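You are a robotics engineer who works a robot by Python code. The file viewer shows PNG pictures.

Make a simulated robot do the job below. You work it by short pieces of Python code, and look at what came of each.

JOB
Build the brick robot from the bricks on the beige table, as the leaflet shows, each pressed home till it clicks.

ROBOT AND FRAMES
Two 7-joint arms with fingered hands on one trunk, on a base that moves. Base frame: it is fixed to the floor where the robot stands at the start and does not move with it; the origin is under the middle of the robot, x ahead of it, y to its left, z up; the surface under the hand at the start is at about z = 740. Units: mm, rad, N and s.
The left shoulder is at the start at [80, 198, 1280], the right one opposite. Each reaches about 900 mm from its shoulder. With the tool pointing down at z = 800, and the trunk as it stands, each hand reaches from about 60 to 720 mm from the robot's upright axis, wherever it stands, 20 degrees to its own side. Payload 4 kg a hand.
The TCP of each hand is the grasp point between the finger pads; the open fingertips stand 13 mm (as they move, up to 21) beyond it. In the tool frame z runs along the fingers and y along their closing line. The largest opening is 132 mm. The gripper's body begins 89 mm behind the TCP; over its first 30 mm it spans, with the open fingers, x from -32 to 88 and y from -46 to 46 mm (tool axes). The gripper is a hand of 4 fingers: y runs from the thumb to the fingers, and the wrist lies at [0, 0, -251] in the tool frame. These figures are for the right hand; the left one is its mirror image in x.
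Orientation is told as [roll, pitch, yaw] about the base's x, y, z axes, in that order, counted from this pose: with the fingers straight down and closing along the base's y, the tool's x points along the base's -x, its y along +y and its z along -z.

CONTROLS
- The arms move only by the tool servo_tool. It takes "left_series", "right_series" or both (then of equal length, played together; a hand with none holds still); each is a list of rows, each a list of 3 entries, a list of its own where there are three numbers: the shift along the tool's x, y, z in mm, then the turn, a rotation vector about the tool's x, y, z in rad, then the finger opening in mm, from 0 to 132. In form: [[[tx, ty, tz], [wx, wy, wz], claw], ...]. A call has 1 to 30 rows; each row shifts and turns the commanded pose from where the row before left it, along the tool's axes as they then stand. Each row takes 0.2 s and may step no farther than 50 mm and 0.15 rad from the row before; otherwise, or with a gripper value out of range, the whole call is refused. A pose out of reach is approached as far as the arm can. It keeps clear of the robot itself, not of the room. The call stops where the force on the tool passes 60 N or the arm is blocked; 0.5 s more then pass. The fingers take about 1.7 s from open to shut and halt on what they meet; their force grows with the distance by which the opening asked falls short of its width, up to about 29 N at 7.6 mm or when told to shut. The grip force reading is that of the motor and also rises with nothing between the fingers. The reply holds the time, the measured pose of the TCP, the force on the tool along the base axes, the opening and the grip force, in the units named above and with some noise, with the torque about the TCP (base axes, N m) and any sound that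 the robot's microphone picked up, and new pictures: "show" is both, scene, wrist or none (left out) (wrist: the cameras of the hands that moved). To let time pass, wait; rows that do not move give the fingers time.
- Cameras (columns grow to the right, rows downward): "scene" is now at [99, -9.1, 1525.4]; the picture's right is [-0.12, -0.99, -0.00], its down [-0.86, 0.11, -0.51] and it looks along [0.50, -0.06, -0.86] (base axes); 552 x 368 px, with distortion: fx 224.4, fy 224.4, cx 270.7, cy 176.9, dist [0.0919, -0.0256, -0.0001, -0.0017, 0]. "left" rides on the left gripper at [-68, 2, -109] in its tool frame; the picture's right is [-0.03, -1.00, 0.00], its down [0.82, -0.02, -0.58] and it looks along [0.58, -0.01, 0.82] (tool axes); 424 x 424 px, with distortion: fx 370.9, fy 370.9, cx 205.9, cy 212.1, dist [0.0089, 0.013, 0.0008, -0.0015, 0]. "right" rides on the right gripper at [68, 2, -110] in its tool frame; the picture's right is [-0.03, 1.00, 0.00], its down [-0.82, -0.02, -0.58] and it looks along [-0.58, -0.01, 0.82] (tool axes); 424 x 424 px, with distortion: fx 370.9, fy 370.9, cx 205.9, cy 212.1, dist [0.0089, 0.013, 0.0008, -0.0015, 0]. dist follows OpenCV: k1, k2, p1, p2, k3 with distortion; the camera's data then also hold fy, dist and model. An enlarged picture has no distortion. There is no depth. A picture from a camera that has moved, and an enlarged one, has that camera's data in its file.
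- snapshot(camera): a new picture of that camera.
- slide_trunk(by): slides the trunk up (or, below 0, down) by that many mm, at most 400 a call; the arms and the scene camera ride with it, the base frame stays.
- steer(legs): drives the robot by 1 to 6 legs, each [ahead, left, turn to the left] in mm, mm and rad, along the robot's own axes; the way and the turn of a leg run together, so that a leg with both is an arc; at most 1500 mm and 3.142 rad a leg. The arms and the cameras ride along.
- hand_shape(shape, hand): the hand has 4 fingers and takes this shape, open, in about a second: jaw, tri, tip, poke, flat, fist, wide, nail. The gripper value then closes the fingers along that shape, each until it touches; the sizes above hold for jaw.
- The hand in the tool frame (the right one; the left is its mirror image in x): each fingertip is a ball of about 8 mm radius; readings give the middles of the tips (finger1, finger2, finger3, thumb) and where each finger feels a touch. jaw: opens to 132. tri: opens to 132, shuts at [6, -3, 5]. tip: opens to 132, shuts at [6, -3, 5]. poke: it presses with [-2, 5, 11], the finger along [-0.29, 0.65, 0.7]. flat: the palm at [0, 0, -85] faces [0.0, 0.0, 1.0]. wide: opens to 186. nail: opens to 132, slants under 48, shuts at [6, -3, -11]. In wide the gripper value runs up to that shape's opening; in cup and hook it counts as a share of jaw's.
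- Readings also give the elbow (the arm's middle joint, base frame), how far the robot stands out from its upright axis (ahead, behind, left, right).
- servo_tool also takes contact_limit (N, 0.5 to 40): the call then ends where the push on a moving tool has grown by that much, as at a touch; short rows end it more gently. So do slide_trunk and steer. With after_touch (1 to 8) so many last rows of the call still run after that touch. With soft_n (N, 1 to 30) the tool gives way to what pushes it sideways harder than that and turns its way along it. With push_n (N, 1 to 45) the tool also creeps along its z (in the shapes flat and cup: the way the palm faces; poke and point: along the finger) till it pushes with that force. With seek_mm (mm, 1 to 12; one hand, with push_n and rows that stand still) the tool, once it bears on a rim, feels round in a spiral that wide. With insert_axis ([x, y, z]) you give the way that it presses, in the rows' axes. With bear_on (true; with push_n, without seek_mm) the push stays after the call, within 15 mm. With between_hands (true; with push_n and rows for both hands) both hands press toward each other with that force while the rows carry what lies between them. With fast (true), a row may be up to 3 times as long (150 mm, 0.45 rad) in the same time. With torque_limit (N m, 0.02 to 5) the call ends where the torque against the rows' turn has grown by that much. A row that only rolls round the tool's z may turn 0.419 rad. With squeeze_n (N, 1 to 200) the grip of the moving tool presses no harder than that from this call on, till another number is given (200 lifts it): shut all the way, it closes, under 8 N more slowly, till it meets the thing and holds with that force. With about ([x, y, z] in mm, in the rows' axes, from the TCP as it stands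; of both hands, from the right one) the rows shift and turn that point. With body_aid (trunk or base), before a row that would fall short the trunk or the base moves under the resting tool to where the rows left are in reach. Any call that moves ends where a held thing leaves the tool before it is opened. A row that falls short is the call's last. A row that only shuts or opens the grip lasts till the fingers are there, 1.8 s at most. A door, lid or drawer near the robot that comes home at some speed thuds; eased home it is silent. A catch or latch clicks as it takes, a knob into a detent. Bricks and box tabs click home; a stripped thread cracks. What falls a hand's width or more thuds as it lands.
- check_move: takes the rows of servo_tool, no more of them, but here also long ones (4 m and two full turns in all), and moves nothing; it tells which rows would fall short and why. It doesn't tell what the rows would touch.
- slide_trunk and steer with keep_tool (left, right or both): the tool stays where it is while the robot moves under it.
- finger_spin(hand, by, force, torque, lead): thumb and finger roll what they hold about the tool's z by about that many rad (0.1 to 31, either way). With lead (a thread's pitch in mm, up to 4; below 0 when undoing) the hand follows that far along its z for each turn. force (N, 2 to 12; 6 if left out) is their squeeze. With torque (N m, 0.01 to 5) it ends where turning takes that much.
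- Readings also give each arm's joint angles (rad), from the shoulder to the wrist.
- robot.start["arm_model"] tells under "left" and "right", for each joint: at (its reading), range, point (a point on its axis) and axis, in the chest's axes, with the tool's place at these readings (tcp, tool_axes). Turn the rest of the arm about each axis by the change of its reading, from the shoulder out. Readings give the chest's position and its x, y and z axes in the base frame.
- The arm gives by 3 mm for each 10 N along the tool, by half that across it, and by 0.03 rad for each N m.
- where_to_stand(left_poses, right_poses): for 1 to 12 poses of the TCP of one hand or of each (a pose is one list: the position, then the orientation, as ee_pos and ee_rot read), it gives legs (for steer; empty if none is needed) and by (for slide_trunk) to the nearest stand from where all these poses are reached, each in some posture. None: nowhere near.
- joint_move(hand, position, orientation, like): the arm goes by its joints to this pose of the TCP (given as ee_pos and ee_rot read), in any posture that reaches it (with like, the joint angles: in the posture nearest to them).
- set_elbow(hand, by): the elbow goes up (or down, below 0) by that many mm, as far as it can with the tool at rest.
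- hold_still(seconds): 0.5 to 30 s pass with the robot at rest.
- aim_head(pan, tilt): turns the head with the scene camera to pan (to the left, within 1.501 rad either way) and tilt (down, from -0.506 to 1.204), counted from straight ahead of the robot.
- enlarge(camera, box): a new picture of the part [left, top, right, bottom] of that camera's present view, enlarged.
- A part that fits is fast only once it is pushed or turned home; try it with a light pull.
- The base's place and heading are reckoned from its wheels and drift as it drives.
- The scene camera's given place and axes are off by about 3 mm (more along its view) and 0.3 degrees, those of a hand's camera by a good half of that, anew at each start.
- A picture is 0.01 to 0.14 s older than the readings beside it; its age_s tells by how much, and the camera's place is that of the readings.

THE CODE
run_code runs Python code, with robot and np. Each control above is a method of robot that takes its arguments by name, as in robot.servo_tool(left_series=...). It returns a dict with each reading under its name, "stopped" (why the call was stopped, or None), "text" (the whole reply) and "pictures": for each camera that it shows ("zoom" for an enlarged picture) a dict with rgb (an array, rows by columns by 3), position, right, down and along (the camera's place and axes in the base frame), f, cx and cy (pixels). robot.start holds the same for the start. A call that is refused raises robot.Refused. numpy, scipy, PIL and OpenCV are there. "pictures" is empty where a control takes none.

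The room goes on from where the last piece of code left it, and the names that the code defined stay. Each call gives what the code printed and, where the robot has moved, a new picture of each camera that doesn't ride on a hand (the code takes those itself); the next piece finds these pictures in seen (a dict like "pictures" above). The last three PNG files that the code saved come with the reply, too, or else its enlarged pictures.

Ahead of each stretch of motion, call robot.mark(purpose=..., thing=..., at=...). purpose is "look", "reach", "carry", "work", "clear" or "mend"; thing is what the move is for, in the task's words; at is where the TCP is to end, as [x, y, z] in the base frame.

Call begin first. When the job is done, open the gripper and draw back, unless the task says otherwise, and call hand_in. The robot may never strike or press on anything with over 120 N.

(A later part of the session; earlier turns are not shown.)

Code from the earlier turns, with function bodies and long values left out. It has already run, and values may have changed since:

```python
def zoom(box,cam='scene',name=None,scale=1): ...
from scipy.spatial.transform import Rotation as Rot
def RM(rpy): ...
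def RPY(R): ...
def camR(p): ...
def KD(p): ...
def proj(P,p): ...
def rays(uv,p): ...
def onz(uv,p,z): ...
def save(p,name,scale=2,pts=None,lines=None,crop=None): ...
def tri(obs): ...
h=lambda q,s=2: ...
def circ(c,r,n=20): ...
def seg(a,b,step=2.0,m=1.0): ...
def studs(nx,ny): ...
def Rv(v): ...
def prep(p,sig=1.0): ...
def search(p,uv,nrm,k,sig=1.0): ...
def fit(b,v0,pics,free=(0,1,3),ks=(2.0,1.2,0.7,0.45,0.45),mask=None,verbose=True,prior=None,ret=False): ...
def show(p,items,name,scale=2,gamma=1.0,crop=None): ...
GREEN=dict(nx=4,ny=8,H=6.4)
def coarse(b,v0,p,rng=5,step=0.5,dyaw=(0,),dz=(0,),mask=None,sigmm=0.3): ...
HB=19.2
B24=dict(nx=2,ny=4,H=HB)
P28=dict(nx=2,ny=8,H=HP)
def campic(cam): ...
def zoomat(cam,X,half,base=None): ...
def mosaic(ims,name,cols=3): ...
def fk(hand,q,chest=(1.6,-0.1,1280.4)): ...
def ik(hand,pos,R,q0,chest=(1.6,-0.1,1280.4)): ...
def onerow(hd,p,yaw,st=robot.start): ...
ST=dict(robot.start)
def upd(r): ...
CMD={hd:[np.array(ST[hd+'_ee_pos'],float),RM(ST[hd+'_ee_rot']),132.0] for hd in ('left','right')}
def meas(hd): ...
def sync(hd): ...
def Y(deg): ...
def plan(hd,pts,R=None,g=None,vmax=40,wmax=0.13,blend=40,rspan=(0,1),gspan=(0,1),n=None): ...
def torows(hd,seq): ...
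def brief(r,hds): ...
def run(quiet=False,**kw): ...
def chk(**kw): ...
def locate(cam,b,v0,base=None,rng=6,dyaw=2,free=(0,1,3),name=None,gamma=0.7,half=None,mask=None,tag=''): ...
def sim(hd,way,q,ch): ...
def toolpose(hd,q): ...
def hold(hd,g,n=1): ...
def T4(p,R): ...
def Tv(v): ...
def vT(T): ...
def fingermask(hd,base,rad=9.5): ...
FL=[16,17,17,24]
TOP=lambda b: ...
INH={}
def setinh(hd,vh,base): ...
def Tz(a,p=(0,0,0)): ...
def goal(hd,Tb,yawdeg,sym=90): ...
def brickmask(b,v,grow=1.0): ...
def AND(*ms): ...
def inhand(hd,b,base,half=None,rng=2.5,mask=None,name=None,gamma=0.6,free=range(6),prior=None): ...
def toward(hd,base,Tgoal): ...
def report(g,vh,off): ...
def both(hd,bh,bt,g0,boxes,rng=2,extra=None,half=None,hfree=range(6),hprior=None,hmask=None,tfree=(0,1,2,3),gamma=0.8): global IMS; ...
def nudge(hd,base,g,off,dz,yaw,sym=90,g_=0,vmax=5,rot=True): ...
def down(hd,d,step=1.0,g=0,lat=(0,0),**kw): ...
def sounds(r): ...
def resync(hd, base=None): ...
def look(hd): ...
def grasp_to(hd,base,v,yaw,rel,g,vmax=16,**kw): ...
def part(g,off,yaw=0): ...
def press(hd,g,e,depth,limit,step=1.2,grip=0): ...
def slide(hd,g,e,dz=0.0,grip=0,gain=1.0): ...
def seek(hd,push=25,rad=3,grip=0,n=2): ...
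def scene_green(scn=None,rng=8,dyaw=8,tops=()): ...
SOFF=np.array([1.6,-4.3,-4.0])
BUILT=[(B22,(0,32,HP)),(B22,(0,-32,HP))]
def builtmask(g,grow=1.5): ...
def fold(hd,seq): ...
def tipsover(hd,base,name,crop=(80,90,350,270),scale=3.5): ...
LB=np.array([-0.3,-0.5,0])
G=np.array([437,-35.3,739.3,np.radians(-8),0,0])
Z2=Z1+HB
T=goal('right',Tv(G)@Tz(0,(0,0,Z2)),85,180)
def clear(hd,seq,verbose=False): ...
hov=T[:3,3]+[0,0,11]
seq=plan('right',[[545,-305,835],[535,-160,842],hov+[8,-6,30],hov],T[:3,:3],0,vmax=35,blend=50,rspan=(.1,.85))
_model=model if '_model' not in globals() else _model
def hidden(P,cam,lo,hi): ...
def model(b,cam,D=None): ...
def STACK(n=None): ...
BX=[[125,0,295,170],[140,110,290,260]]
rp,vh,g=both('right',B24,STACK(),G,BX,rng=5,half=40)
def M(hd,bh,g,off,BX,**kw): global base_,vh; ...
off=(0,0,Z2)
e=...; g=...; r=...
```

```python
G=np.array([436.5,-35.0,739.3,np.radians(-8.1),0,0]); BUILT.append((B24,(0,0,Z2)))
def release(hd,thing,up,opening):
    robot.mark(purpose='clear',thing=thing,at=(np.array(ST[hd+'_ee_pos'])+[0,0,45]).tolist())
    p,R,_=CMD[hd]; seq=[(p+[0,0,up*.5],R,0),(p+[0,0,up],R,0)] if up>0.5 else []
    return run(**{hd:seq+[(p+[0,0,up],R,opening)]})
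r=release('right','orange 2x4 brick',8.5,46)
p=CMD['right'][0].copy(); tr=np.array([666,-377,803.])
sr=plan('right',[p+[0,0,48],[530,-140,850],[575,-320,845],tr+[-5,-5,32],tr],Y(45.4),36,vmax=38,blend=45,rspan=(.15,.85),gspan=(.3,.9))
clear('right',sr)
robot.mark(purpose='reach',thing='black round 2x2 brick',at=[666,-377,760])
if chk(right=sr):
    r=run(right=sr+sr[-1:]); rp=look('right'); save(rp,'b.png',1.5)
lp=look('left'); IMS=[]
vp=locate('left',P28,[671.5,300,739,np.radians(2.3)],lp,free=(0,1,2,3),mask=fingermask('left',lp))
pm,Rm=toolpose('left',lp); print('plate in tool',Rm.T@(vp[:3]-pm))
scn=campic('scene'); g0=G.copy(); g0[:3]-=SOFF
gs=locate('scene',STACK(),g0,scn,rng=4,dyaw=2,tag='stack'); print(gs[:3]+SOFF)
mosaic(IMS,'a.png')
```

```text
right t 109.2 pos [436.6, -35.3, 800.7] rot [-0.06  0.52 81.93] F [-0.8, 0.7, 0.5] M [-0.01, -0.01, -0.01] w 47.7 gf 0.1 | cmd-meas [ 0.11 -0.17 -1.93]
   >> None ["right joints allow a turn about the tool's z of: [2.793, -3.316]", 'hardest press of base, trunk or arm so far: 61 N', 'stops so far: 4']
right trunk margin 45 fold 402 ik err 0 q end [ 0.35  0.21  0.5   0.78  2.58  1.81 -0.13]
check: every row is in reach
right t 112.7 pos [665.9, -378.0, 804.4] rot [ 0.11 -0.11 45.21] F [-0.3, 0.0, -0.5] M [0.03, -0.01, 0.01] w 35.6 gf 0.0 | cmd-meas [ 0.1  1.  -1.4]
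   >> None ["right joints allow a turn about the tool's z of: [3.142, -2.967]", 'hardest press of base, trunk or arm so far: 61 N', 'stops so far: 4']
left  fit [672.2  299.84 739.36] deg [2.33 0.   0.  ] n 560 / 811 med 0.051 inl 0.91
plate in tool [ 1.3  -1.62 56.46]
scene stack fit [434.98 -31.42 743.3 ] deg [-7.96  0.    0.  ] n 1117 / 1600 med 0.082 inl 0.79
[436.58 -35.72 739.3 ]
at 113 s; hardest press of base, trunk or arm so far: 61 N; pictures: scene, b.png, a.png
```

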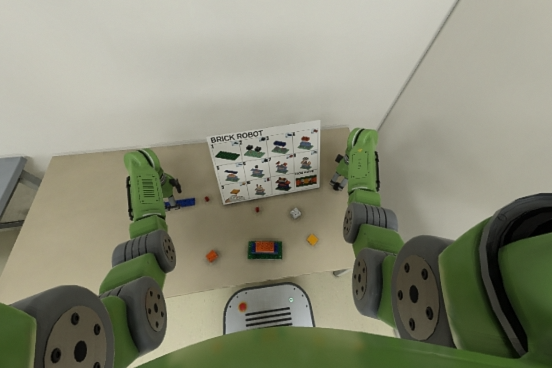

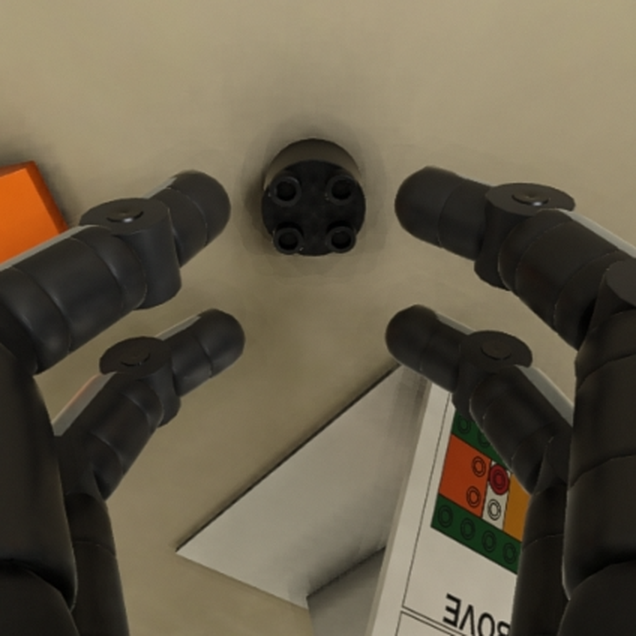

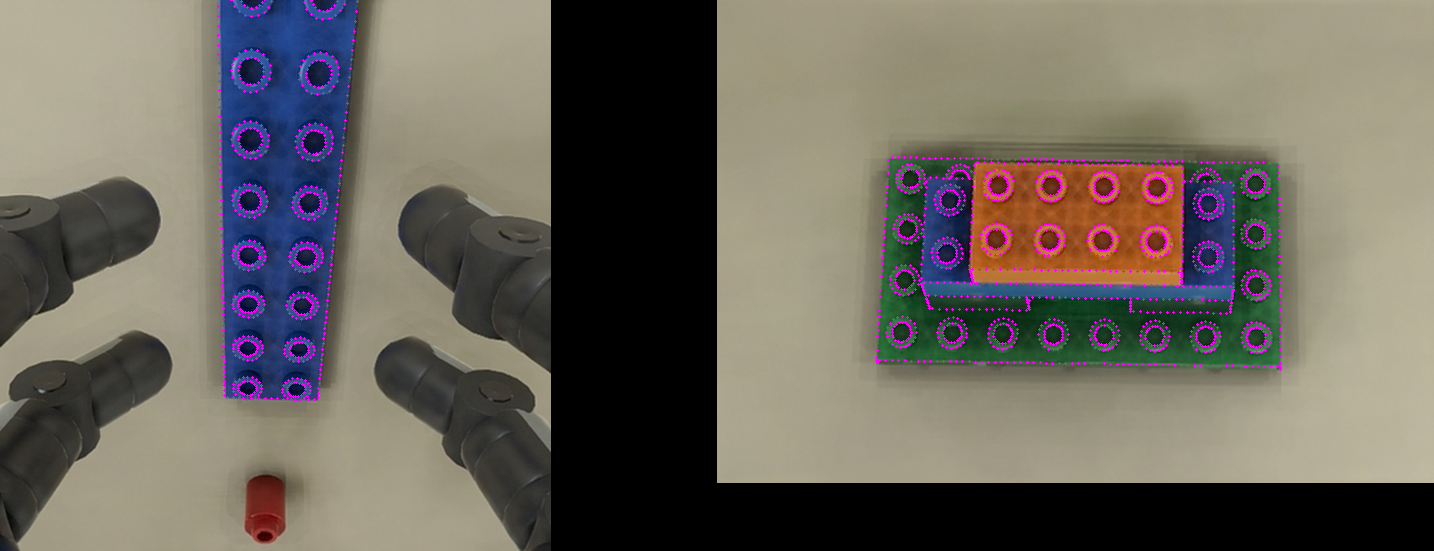

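```python
robot.mark(purpose='reach',thing='blue 2x8 plate',at=[672,300,752])
r=grasp_to('left',lp,vp,92.33,LB+[0,0,16],42)
r=down('left',5,step=1.0,g=42,contact_limit=3)
lp=look('left'); IMS=[]
vp=locate('left',P28,vp,lp,rng=3,free=(0,1,2,3),mask=fingermask('left',lp))
pm,Rm=toolpose('left',lp); print('plate in tool',Rm.T@(vp[:3]-pm)); print(r['left_fingertips']); mosaic(IMS,'a.png')
```

```text
left t 113.8 pos [669.8, 300.0, 756.0] rot [ 0.23  0.06 92.3 ] F [0.0, -0.2, 1.0] M [0.05, -0.03, 0.01] w 43.5 gf 0.0 | cmd-meas [ 3.4  -1.58 -1.47]
   >> None ["left joints allow a turn about the tool's z of: [2.269, -3.665]", 'hardest press of base, trunk or arm so far: 61 N', 'stops so far: 4']
left t 114.9 pos [671.5, 299.5, 754.4] rot [ 0.11  0.06 92.3 ] F [-0.1, 0.3, 0.3] M [-0.02, 0.0, 0.01] w 43.1 gf 0.1 | cmd-meas [ 1.7  -1.08 -4.87]
   >> stopped in row 3 (left hand): the force on the tool changed by as much as was asked; the commanded pose now lies on the row's line, as far along as the tool got ["left joints allow a turn about the tool's z of: [2.269, -3.665]", 'hardest press of base, trunk or arm so far: 61 N', 'stops so far: 4', "stopped in row 3 (left hand): the force on the tool changed by as much as was asked; the commanded pose now lies on the row's line, as far along as the tool got"]
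left  fit [671.16 300.5  739.3 ] deg [2.28 0.   0.  ] n 561 / 809 med 0.058 inl 0.89
plate in tool [ 0.2  -0.24 15.3 ]
[[-18.2, 29.6, 4.7], [17.8, 29.3, 4.4], [18.6, -28.5, 4.6], [-18.6, -29.2, 4.9]]
at 115 s; hardest press of base, trunk or arm so far: 61 N; pictures: scene, a.png
```

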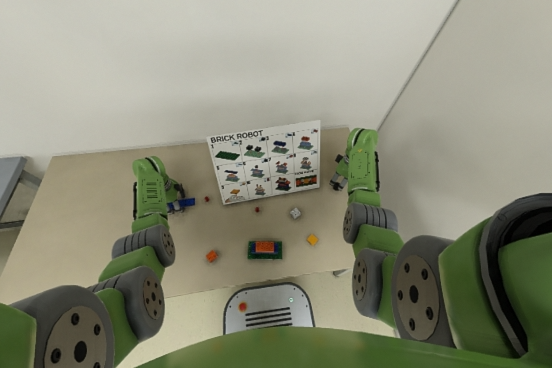

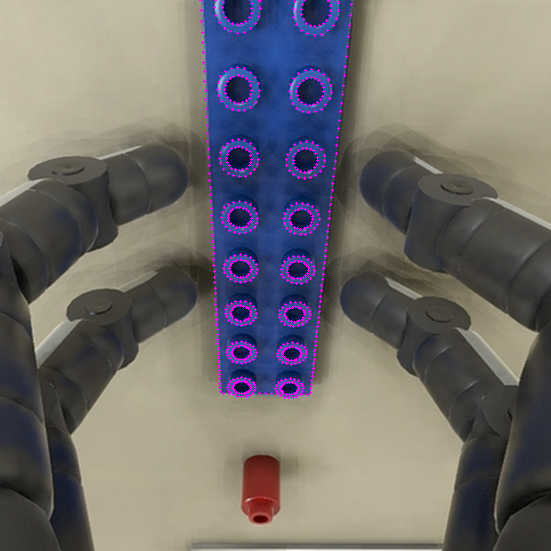

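```python
r=run(left=hold('left',43,2)+hold('left',0,1),push_n=4); print(r['left_fingertips'])
lp=look('left'); pm,Rm=toolpose('left',lp); INH['left']=T4([0,-0.4,13.5],(np.linalg.inv(T4(pm,Rm))@Tv(vp))[:3,:3]); IMS=[]
vh=inhand('left',TOP(P28),lp,half=60,name='a.png'); save(zoom([120,70,300,250],cam='left'),'b.png',2)
```

```text
left t 116.6 pos [671.3, 299.6, 754.8] rot [ 0.11  0.06 92.3 ] F [-1.6, -0.7, 5.6] M [-0.01, 0.02, -0.01] w 27.1 gf 5.2 | cmd-meas [ 0.2 -0.1 -0.4]
   >> None ['left_touch: [[-17.8, 15.4, 8.6], [18.1, 16.3, 8.6], [17.0, -16.2, 8.7], [-17.9, -16.3, 9.0]]', "left joints allow a turn about the tool's z of: [2.269, -3.665]", 'hardest press of base, trunk or arm so far: 61 N', 'stops so far: 4']
[[-17.5, 21.4, 5.3], [17.9, 20.2, 4.9], [18.0, -19.8, 4.8], [-18.2, -19.8, 5.6]]
held fit [671.33 300.49 739.51] deg [ 2.48 -0.04 -0.28] n 1037 / 1576 med 0.047 inl 0.97
   in tool [ 0.36 -0.57 15.57]
at 117 s; hardest press of base, trunk or arm so far: 61 N; pictures: scene, a.png, b.png
```

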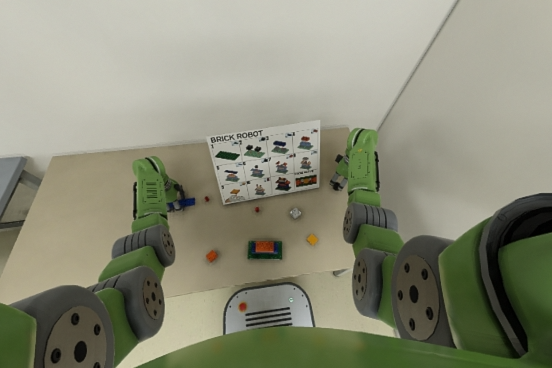

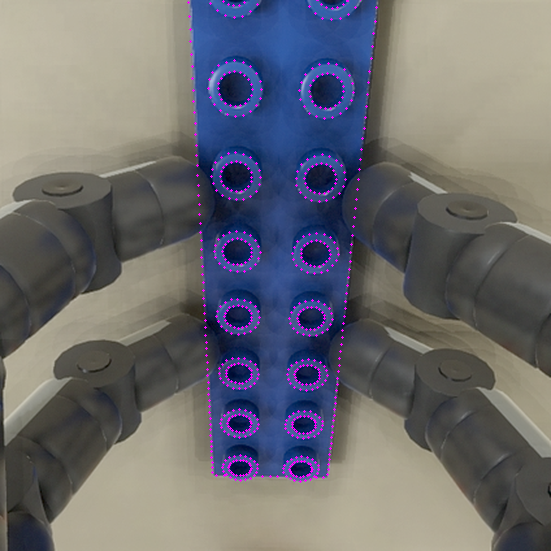

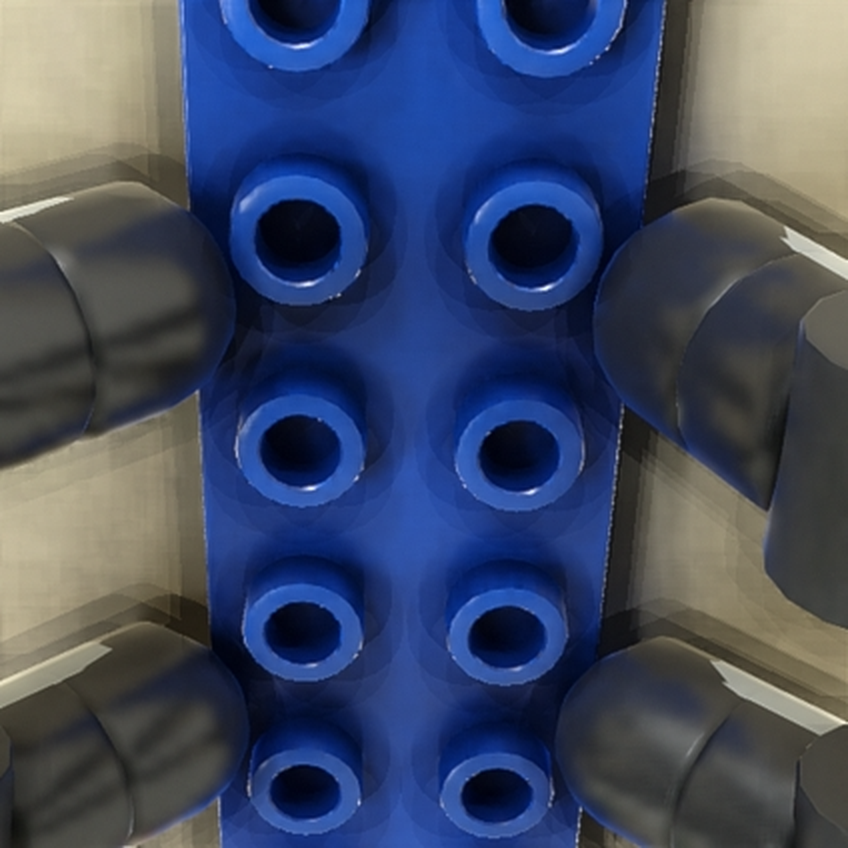

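```python
robot.mark(purpose='mend',thing='blue 2x8 plate (regrip with the nail pinch)',at=[671,300,770])
p,R,_=CMD['left']
r=run(left=[(p+[0,0,1],R,40),(p+[0,0,9],R,44),(p+[0,0,18],R,48)])
r=upd(robot.hand_shape(shape='nail',hand='left')); brief(r,['left']); print(r['left_fingertips']); CMD['left'][2]=r['left_gripper_width']
lp=look('left'); save(lp,'b.png',2)
```

```text
left t 117.6 pos [669.2, 299.9, 769.6] rot [ 0.06  0.   92.36] F [0.0, -0.8, 0.5] M [0.02, 0.01, 0.02] w 44.4 gf 0.0 | cmd-meas [ 2.1 -0.3  3.2]
   >> None ["left joints allow a turn about the tool's z of: [2.269, -3.665]", 'hardest press of base, trunk or arm so far: 61 N', 'stops so far: 4']
left t 118.5 pos [669.4, 300.8, 770.1] rot [ 0.11  0.   92.36] F [-0.3, 1.1, -0.1] M [-0.04, 0.01, -0.02] w 124.9 gf 0.0 | cmd-meas [ 1.9 -1.2  2.7]
   >> None ['hardest press of base, trunk or arm so far: 61 N', 'stops so far: 4']
[[-18.5, 72.8, 5.8], [17.6, 73.0, 5.7], [17.9, -73.5, 6.3], [-19.0, -72.9, 5.8]]
at 119 s; hardest press of base, trunk or arm so far: 61 N; pictures: scene, b.png
```

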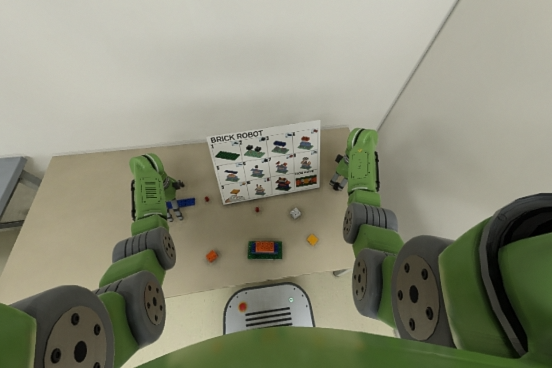

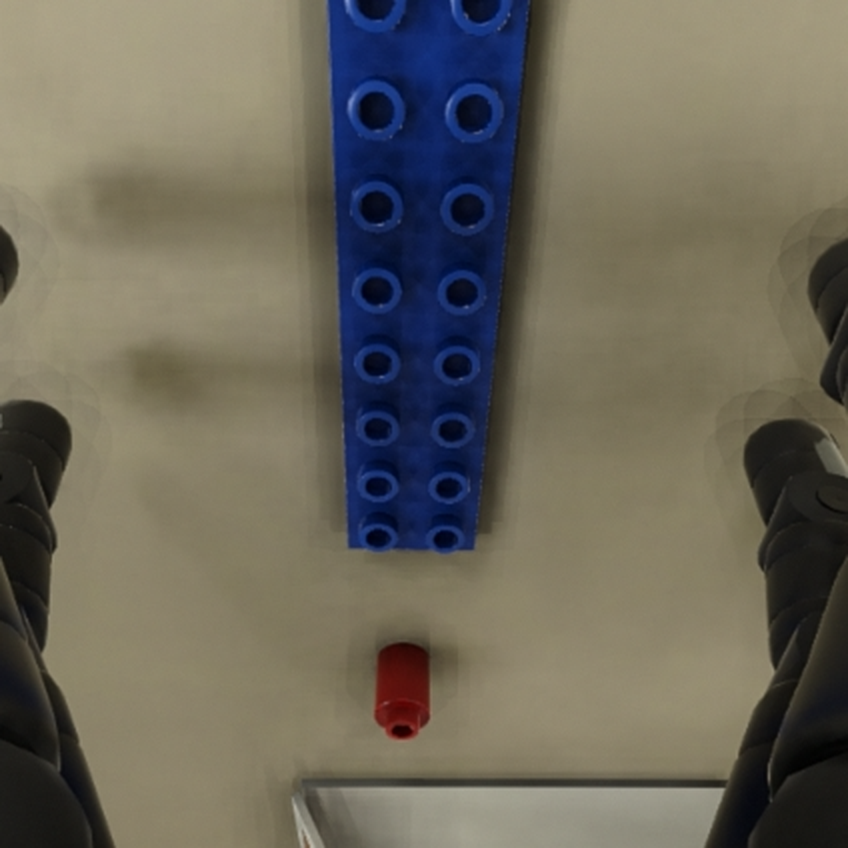

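```python
robot.mark(purpose='reach',thing='blue 2x8 plate',at=[671,300,745])
r=run(left=hold('left',43,1)); print(r['left_fingertips'])
lp=look('left'); tipsover('left',lp,'b.png'); IMS=[]
vp=locate('left',P28,vp,lp,rng=3,free=(0,1,2,3),mask=fingermask('left',lp))
pm,Rm=toolpose('left',lp); print('plate in tool',Rm.T@(vp[:3]-pm))
scn=campic('scene'); save(zoomat('scene',[671,300,770],70,scn),'a.png',2)
```

```text
left t 121.1 pos [669.3, 300.7, 770.2] rot [ 0.11  0.   92.36] F [-0.8, 0.3, 0.8] M [0.0, 0.0, -0.02] w 38.8 gf 0.2 | cmd-meas [ 2.  -1.1  2.6]
   >> None ["left joints allow a turn about the tool's z of: [2.269, -3.665]", 'hardest press of base, trunk or arm so far: 61 N', 'stops so far: 4']
[[-17.5, 27.4, -10.6], [17.8, 26.5, -10.3], [17.9, -27.5, -11.2], [-17.9, -29.9, -10.2]]
left  fit [670.88 300.75 740.22] deg [2.49 0.   0.  ] n 557 / 811 med 0.056 inl 0.90
plate in tool [-0.02 -1.62 31.09]
at 121 s; hardest press of base, trunk or arm so far: 61 N; pictures: scene, b.png, a.png
```

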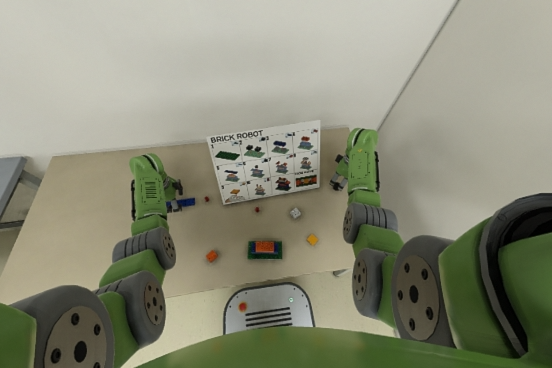

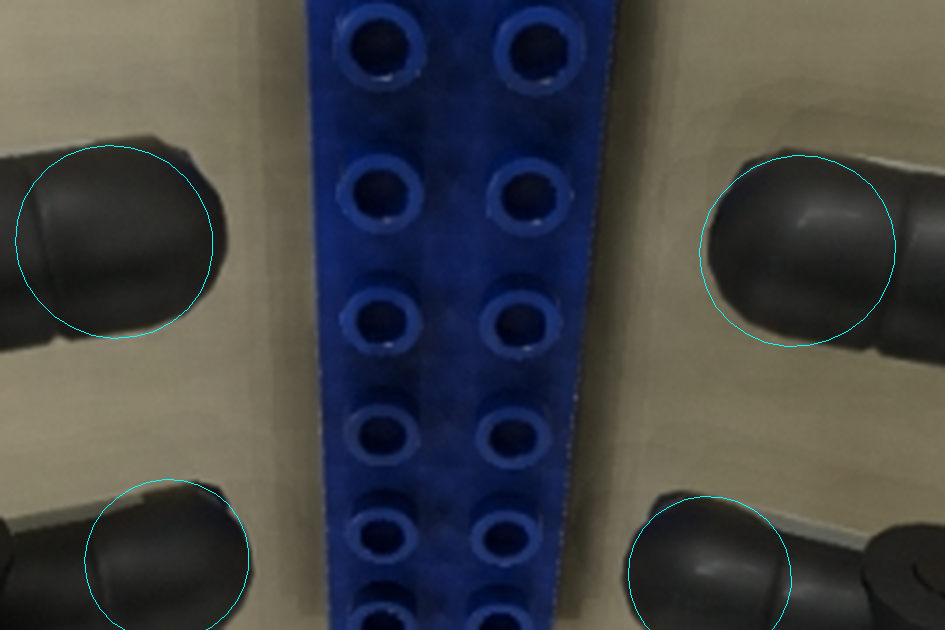

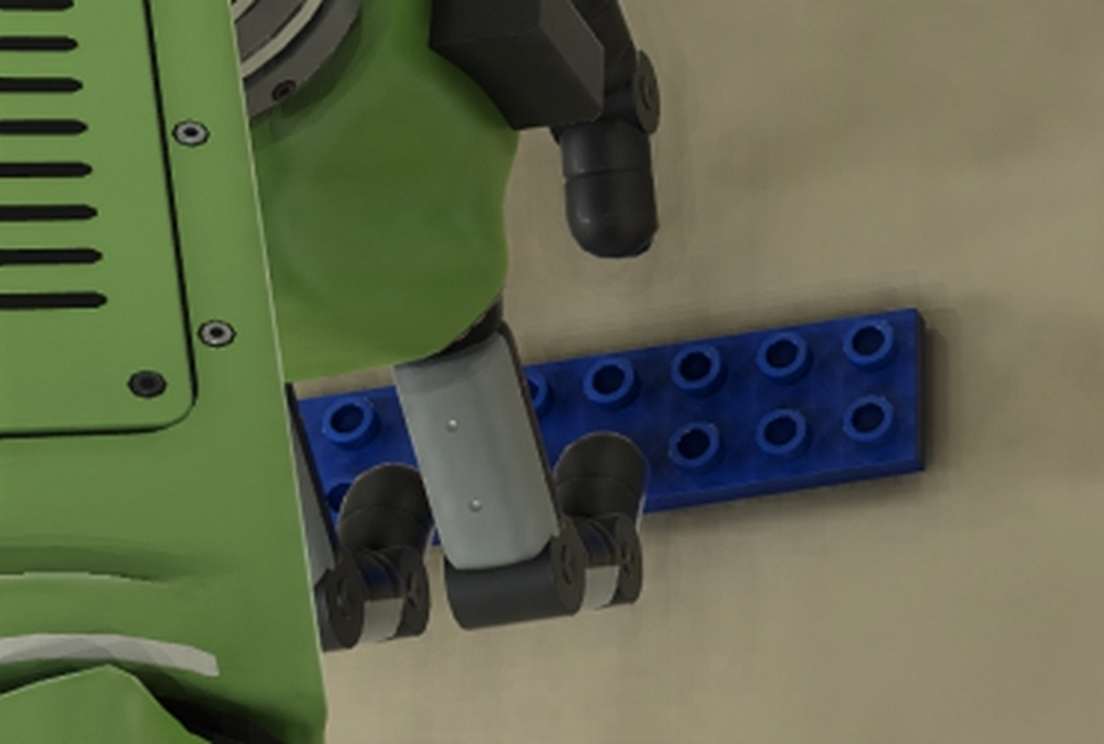

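```python
r=grasp_to('left',lp,vp,92.45,LB+[0,0,5.5],43,vmax=12)
r=down('left',9,step=1.3,g=43,contact_limit=3)
lp=look('left'); IMS=[]
vp=locate('left',P28,vp,lp,rng=3,free=(0,1,2,3))
pm,Rm=toolpose('left',lp); print('plate in tool',Rm.T@(vp[:3]-pm)); print(r['left_fingertips']); mosaic(IMS,'a.png')
```

```text
left t 122.4 pos [672.0, 300.2, 744.7] rot [ 0.11  0.   92.36] F [0.2, 0.3, 0.0] M [-0.04, 0.03, 0.02] w 40.5 gf 0.1 | cmd-meas [ 0.36 -0.86  2.51]
   >> None ["left joints allow a turn about the tool's z of: [2.269, -3.665]", 'hardest press of base, trunk or arm so far: 61 N', 'stops so far: 4']
left t 124.5 pos [673.5, 300.5, 737.3] rot [ 0.11  0.11 92.36] F [-0.7, 0.0, -0.6] M [0.0, 0.01, 0.02] w 40.5 gf 0.1 | cmd-meas [-1.14 -1.16  0.91]
   >> stopped in row 7 (left hand): the force on the tool changed by as much as was asked; the commanded pose now lies on the row's line, as far along as the tool got ["left joints allow a turn about the tool's z of: [2.269, -3.665]", 'hardest press of base, trunk or arm so far: 61 N', 'stops so far: 4', "stopped in row 7 (left hand): the force on the tool changed by as much as was asked; the commanded pose now lies on the row's line, as far along as the tool got"]
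left  fit [672.03 299.99 739.36] deg [2.37 0.   0.  ] n 549 / 807 med 0.057 inl 0.91
plate in tool [ 0.33  1.11 -1.77]
[[-17.9, 28.8, -10.5], [18.6, 29.3, -11.5], [18.5, -28.9, -11.3], [-17.4, -29.4, -10.6]]
at 124 s; hardest press of base, trunk or arm so far: 61 N; pictures: scene, a.png
```

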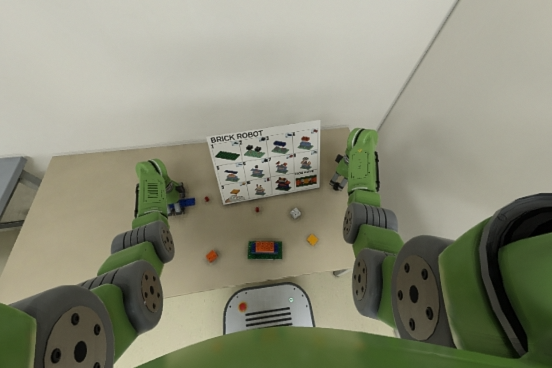

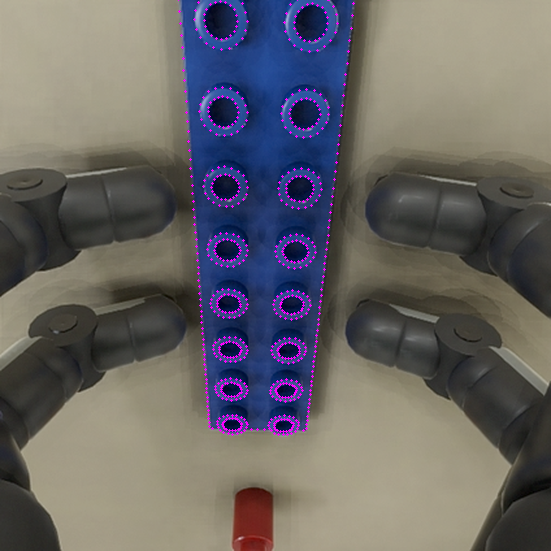

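```python
r=run(left=hold('left',0,1),push_n=3,squeeze_n=14); print(r['left_fingertips'])
lp=look('left'); pm,Rm=toolpose('left',lp); INH['left']=T4([0.3,-0.4,-2],(np.linalg.inv(T4(pm,Rm))@Tv(vp))[:3,:3]); IMS=[]
vh=inhand('left',TOP(P28),lp,half=60,name='a.png'); save(zoom([110,100,310,300],cam='left'),'b.png',2)
```

```text
left t 125.9 pos [672.1, 299.3, 738.5] rot [ 0.06  0.   92.36] F [0.1, -0.1, 3.6] M [0.01, -0.03, 0.05] w 27.3 gf 14.1 | cmd-meas [ 1.4  1.2 -1.2]
   >> None ['left_touch: [[-18.1, 14.8, -6.9], [19.2, 15.1, -7.0], [17.8, -16.1, -5.7], [-18.5, -16.4, -6.7]]', "left joints allow a turn about the tool's z of: [2.269, -3.665]", 'hardest press of base, trunk or arm so far: 61 N', 'stops so far: 4']
[[-18.0, 20.0, -12.4], [18.3, 20.3, -12.1], [18.8, -21.4, -11.8], [-18.4, -22.3, -11.8]]
held fit [673.27 299.65 740.54] deg [ 1.82 -0.14 -0.13] n 1070 / 1572 med 0.052 inl 0.96
   in tool [ 0.27 -1.15 -1.57]
at 126 s; hardest press of base, trunk or arm so far: 61 N; pictures: scene, a.png, b.png
```

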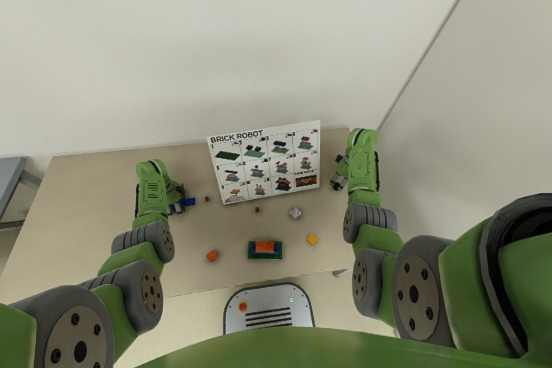

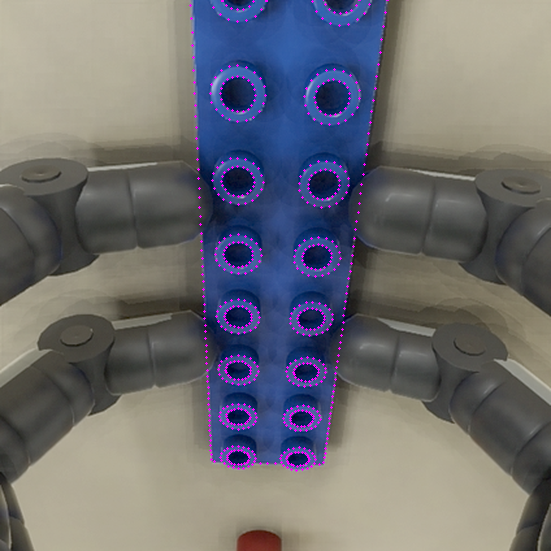

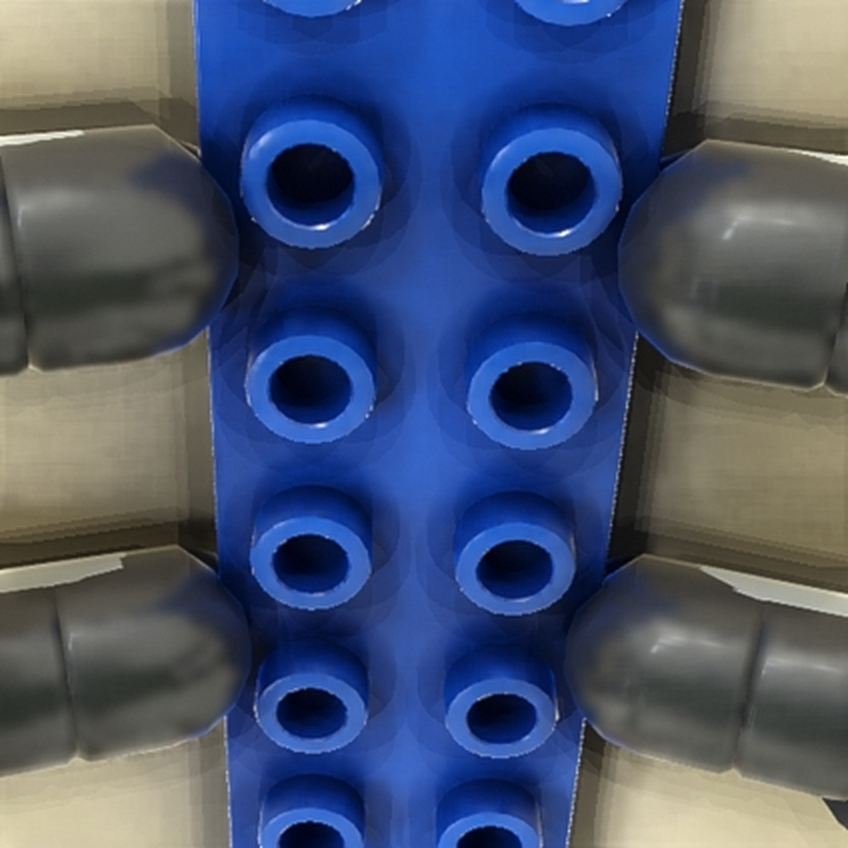

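```python
Z3=Z2+HB
robot.mark(purpose='carry',thing='blue 2x8 plate',at=[436.5,-35.5,802])
p,R,_=CMD['left']
r=run(left=[(p+[0,0,4],R,0),(p+[0,0,11],R,0),(p+[0,0,19],R,0)]); print(r['left_fingertips'])
lp=look('left'); IMS=[]; vh=inhand('left',TOP(P28),lp,half=60,name='a.png')
```

```text
left t 127.0 pos [671.8, 299.9, 755.5] rot [ 0.11  0.   92.36] F [-0.8, 0.0, -0.8] M [0.01, 0.02, -0.02] w 26.0 gf 14.0 | cmd-meas [ 0.3 -0.6  2. ]
   >> None ['left_touch: [[-18.3, 15.3, -4.7], [20.2, 15.3, -4.2], [18.4, -16.4, -3.6], [-19.4, -16.9, -4.7]]', "left joints allow a turn about the tool's z of: [2.269, -3.665]", 'hardest press of base, trunk or arm so far: 61 N', 'stops so far: 4']
[[-18.0, 20.0, -12.4], [18.3, 20.3, -12.1], [18.1, -20.5, -10.5], [-17.2, -22.2, -10.7]]
held fit [672.89 299.04 755.1 ] deg [ 1.41 -0.24  0.72] n 1003 / 1572 med 0.047 inl 0.94
   in tool [ 0.42 -1.15  0.02]
at 127 s; hardest press of base, trunk or arm so far: 61 N; pictures: scene, a.png
```

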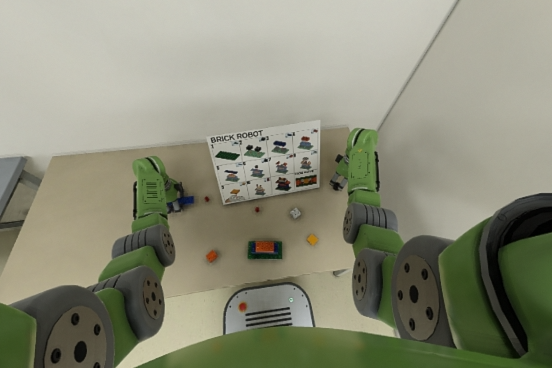

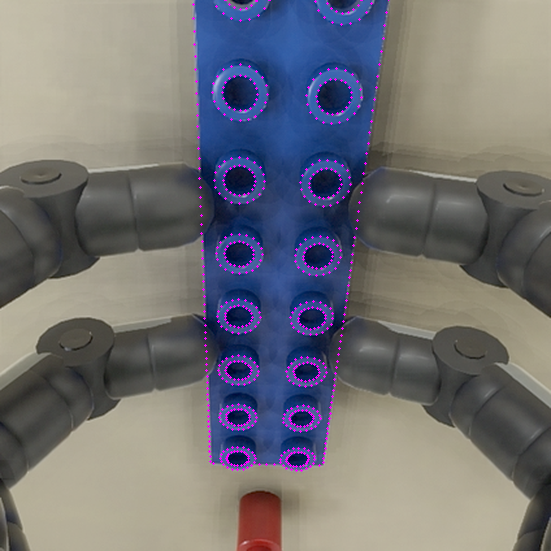

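```python
r=upd(robot.hold_still(seconds=1.0)); brief(r,['left'])
lp=look('left'); IMS=[]; vh=inhand('left',TOP(P28),lp,half=60)
```

```text
left t 128.0 pos [671.8, 300.0, 755.4] rot [ 0.11  0.   92.36] F [-0.8, -0.2, -0.2] M [-0.01, 0.03, 0.02] w 26.0 gf 14.1 | cmd-meas [ 0.3 -0.7  2.1]
   >> None ['left_touch: [[-18.2, 15.0, -4.1], [18.7, 15.0, -4.0], [18.2, -16.6, -4.5], [-19.4, -16.1, -4.4]]', 'hardest press of base, trunk or arm so far: 61 N', 'stops so far: 4']
held fit [672.86 299.15 755.08] deg [ 1.45 -0.22  0.67] n 1001 / 1572 med 0.047 inl 0.94
   in tool [ 0.39 -1.17 -0.06]
at 128 s; hardest press of base, trunk or arm so far: 61 N; pictures: scene, 417_zoom.png, 418_zoom.png
```

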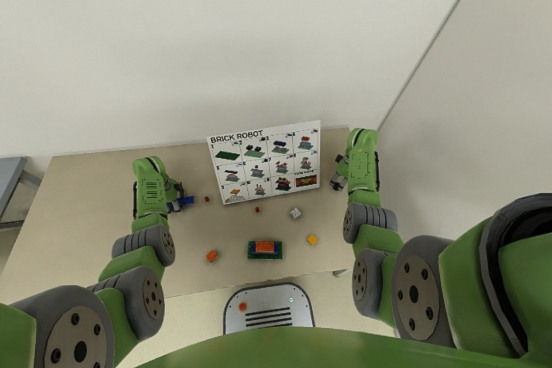

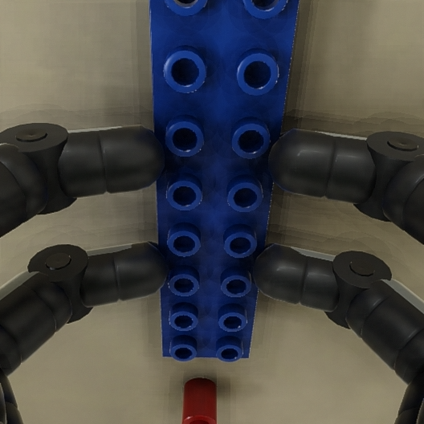

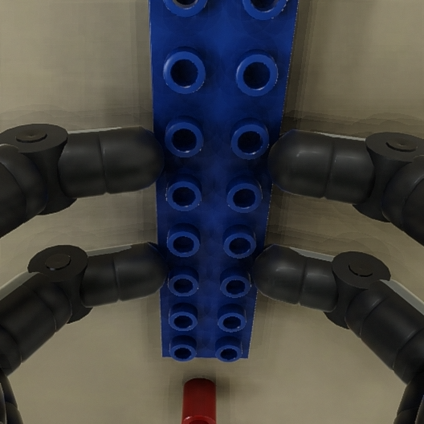

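```python
G=np.array([436.8,-35.5,739.3,np.radians(-8.05),0,0])
T=goal('left',Tv(G)@Tz(0,(0,0,Z3)),85,180); print(T[:3,3],np.degrees(RPY(T[:3,:3])))
hov=T[:3,3]+[0,0,13]+[1.5,0,1]; p0=CMD['left'][0]
seq=plan('left',[p0+[-5,0,55],[560,200,835],hov+[15,25,26],hov],T[:3,:3],0,vmax=34,blend=45,rspan=(.15,.85)); clear('left',seq)
robot.mark(purpose='carry',thing='blue 2x8 plate',at=T[:3,3].tolist())
if chk(left=seq):
    r=run(left=seq+seq[-1:]*3)
    lp=look('left'); save(lp,'b.png',2)
    scn=campic('scene'); save(zoomat('scene',G[:3]+[0,0,50],70,scn),'c.png',1.6)
```

```text
[435.69 -34.97 803.23] [-0.58 -0.09 82.74]
left trunk margin 54 fold 411 ik err 0 q end [-0.78 -0.4   0.54  1.55  2.43  2.08 -0.05]
check: every row is in reach
left t 131.8 pos [435.0, -36.1, 814.3] rot [-0.8  -0.23 82.74] F [-0.3, -1.0, -0.3] M [0.0, -0.02, -0.03] w 26.0 gf 13.7 | cmd-meas [2.19 1.13 2.93]
   >> None ['left_touch: [[-15.6, 15.1, -5.2], [20.6, 14.9, -4.1], [17.8, -15.6, -3.8], [-19.2, -17.3, -3.9]]', "left joints allow a turn about the tool's z of: [2.967, -2.967]", 'hardest press of base, trunk or arm so far: 61 N', 'stops so far: 4']
at 132 s; hardest press of base, trunk or arm so far: 61 N; pictures: scene, b.png, c.png
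```

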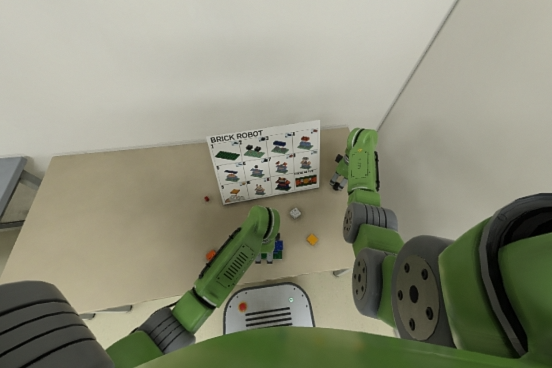

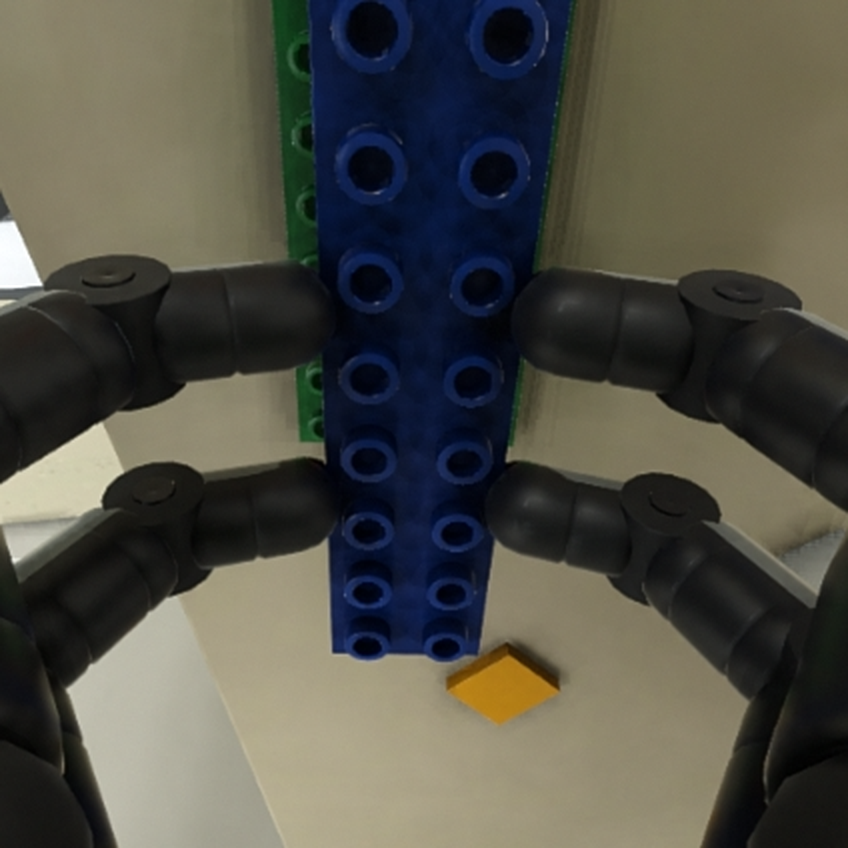

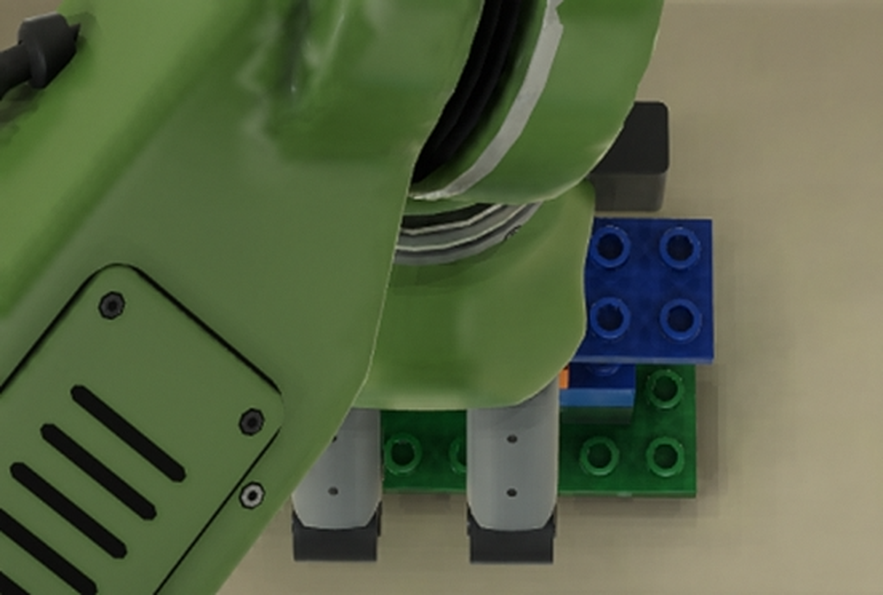

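```python
BX=[[120,0,220,100],[125,60,225,160],[120,150,200,230],[225,0,325,130],[220,150,300,230]]
FL[:]=[24,4,20,20]
off=(0,0,Z3)
lp,vh,g=both('left',P28,STACK(),G,BX,rng=4,half=60); e=report(g,vh,off)
def scenecheck(bh,vh,g,off,box_c,half=32,maskfn=None,name='b.png'):
    scn=campic('scene'); z=zoomat('scene',box_c,half,scn)
    g0=g.copy(); g0[:3]-=SOFF; g0[2]=743.3
    gm=AND(brickmask(bh,np.r_[vh[:3]-g[:3]+g0[:3],vh[3:]],2),*( [maskfn] if maskfn else []))
    gs=coarse(STACK(),g0,z,rng=4,step=.4,mask=gm); gs=fit(STACK(),gs,[z],free=(0,1),ks=(1,.7,.5),mask=gm)
    v0=vT(Tv(gs)@np.linalg.inv(Tv(g))@Tv(vh)); vs=coarse(TOP(bh),v0,z,rng=2.5,step=.3,mask=maskfn); vs=fit(TOP(bh),vs,[z],free=(0,1),ks=(1,.7,.5),mask=maskfn)
    show(z,[(STACK(),gs),(TOP(bh),vs)],name,2); print('scene says',end=' '); return report(gs,vs,off)
es=scenecheck(P28,vh,g,off,part(g,(0,-50,45))[:3]-SOFF,half=45)
```

```text
held fit [438.03 -35.61 814.81] deg [-8.24  0.15 -0.  ] n 991 / 1572 med 0.053 inl 0.95
   in tool [ 0.44 -1.24  0.03]
target fit [438.96 -35.13 739.68] deg [-8.01  0.    0.  ] n 88 / 6625 med 0.049 inl 0.84
ERR xyz yaw roll pitch [-0.85 -0.6  11.12 -0.23  0.15 -0.  ]
fit [434.95 -31.49 743.3 ] deg [-8.01  0.    0.  ] n 204 / 1600 med 0.081 inl 0.93
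fit [434.39 -32.36 818.42] deg [-8.24  0.15 -0.  ] n 190 / 796 med 0.056 inl 0.92
scene says ERR xyz yaw roll pitch [-0.43 -0.94 11.12 -0.23  0.15 -0.  ]
at 132 s; hardest press of base, trunk or arm so far: 61 N; pictures: a.png, b.png
```

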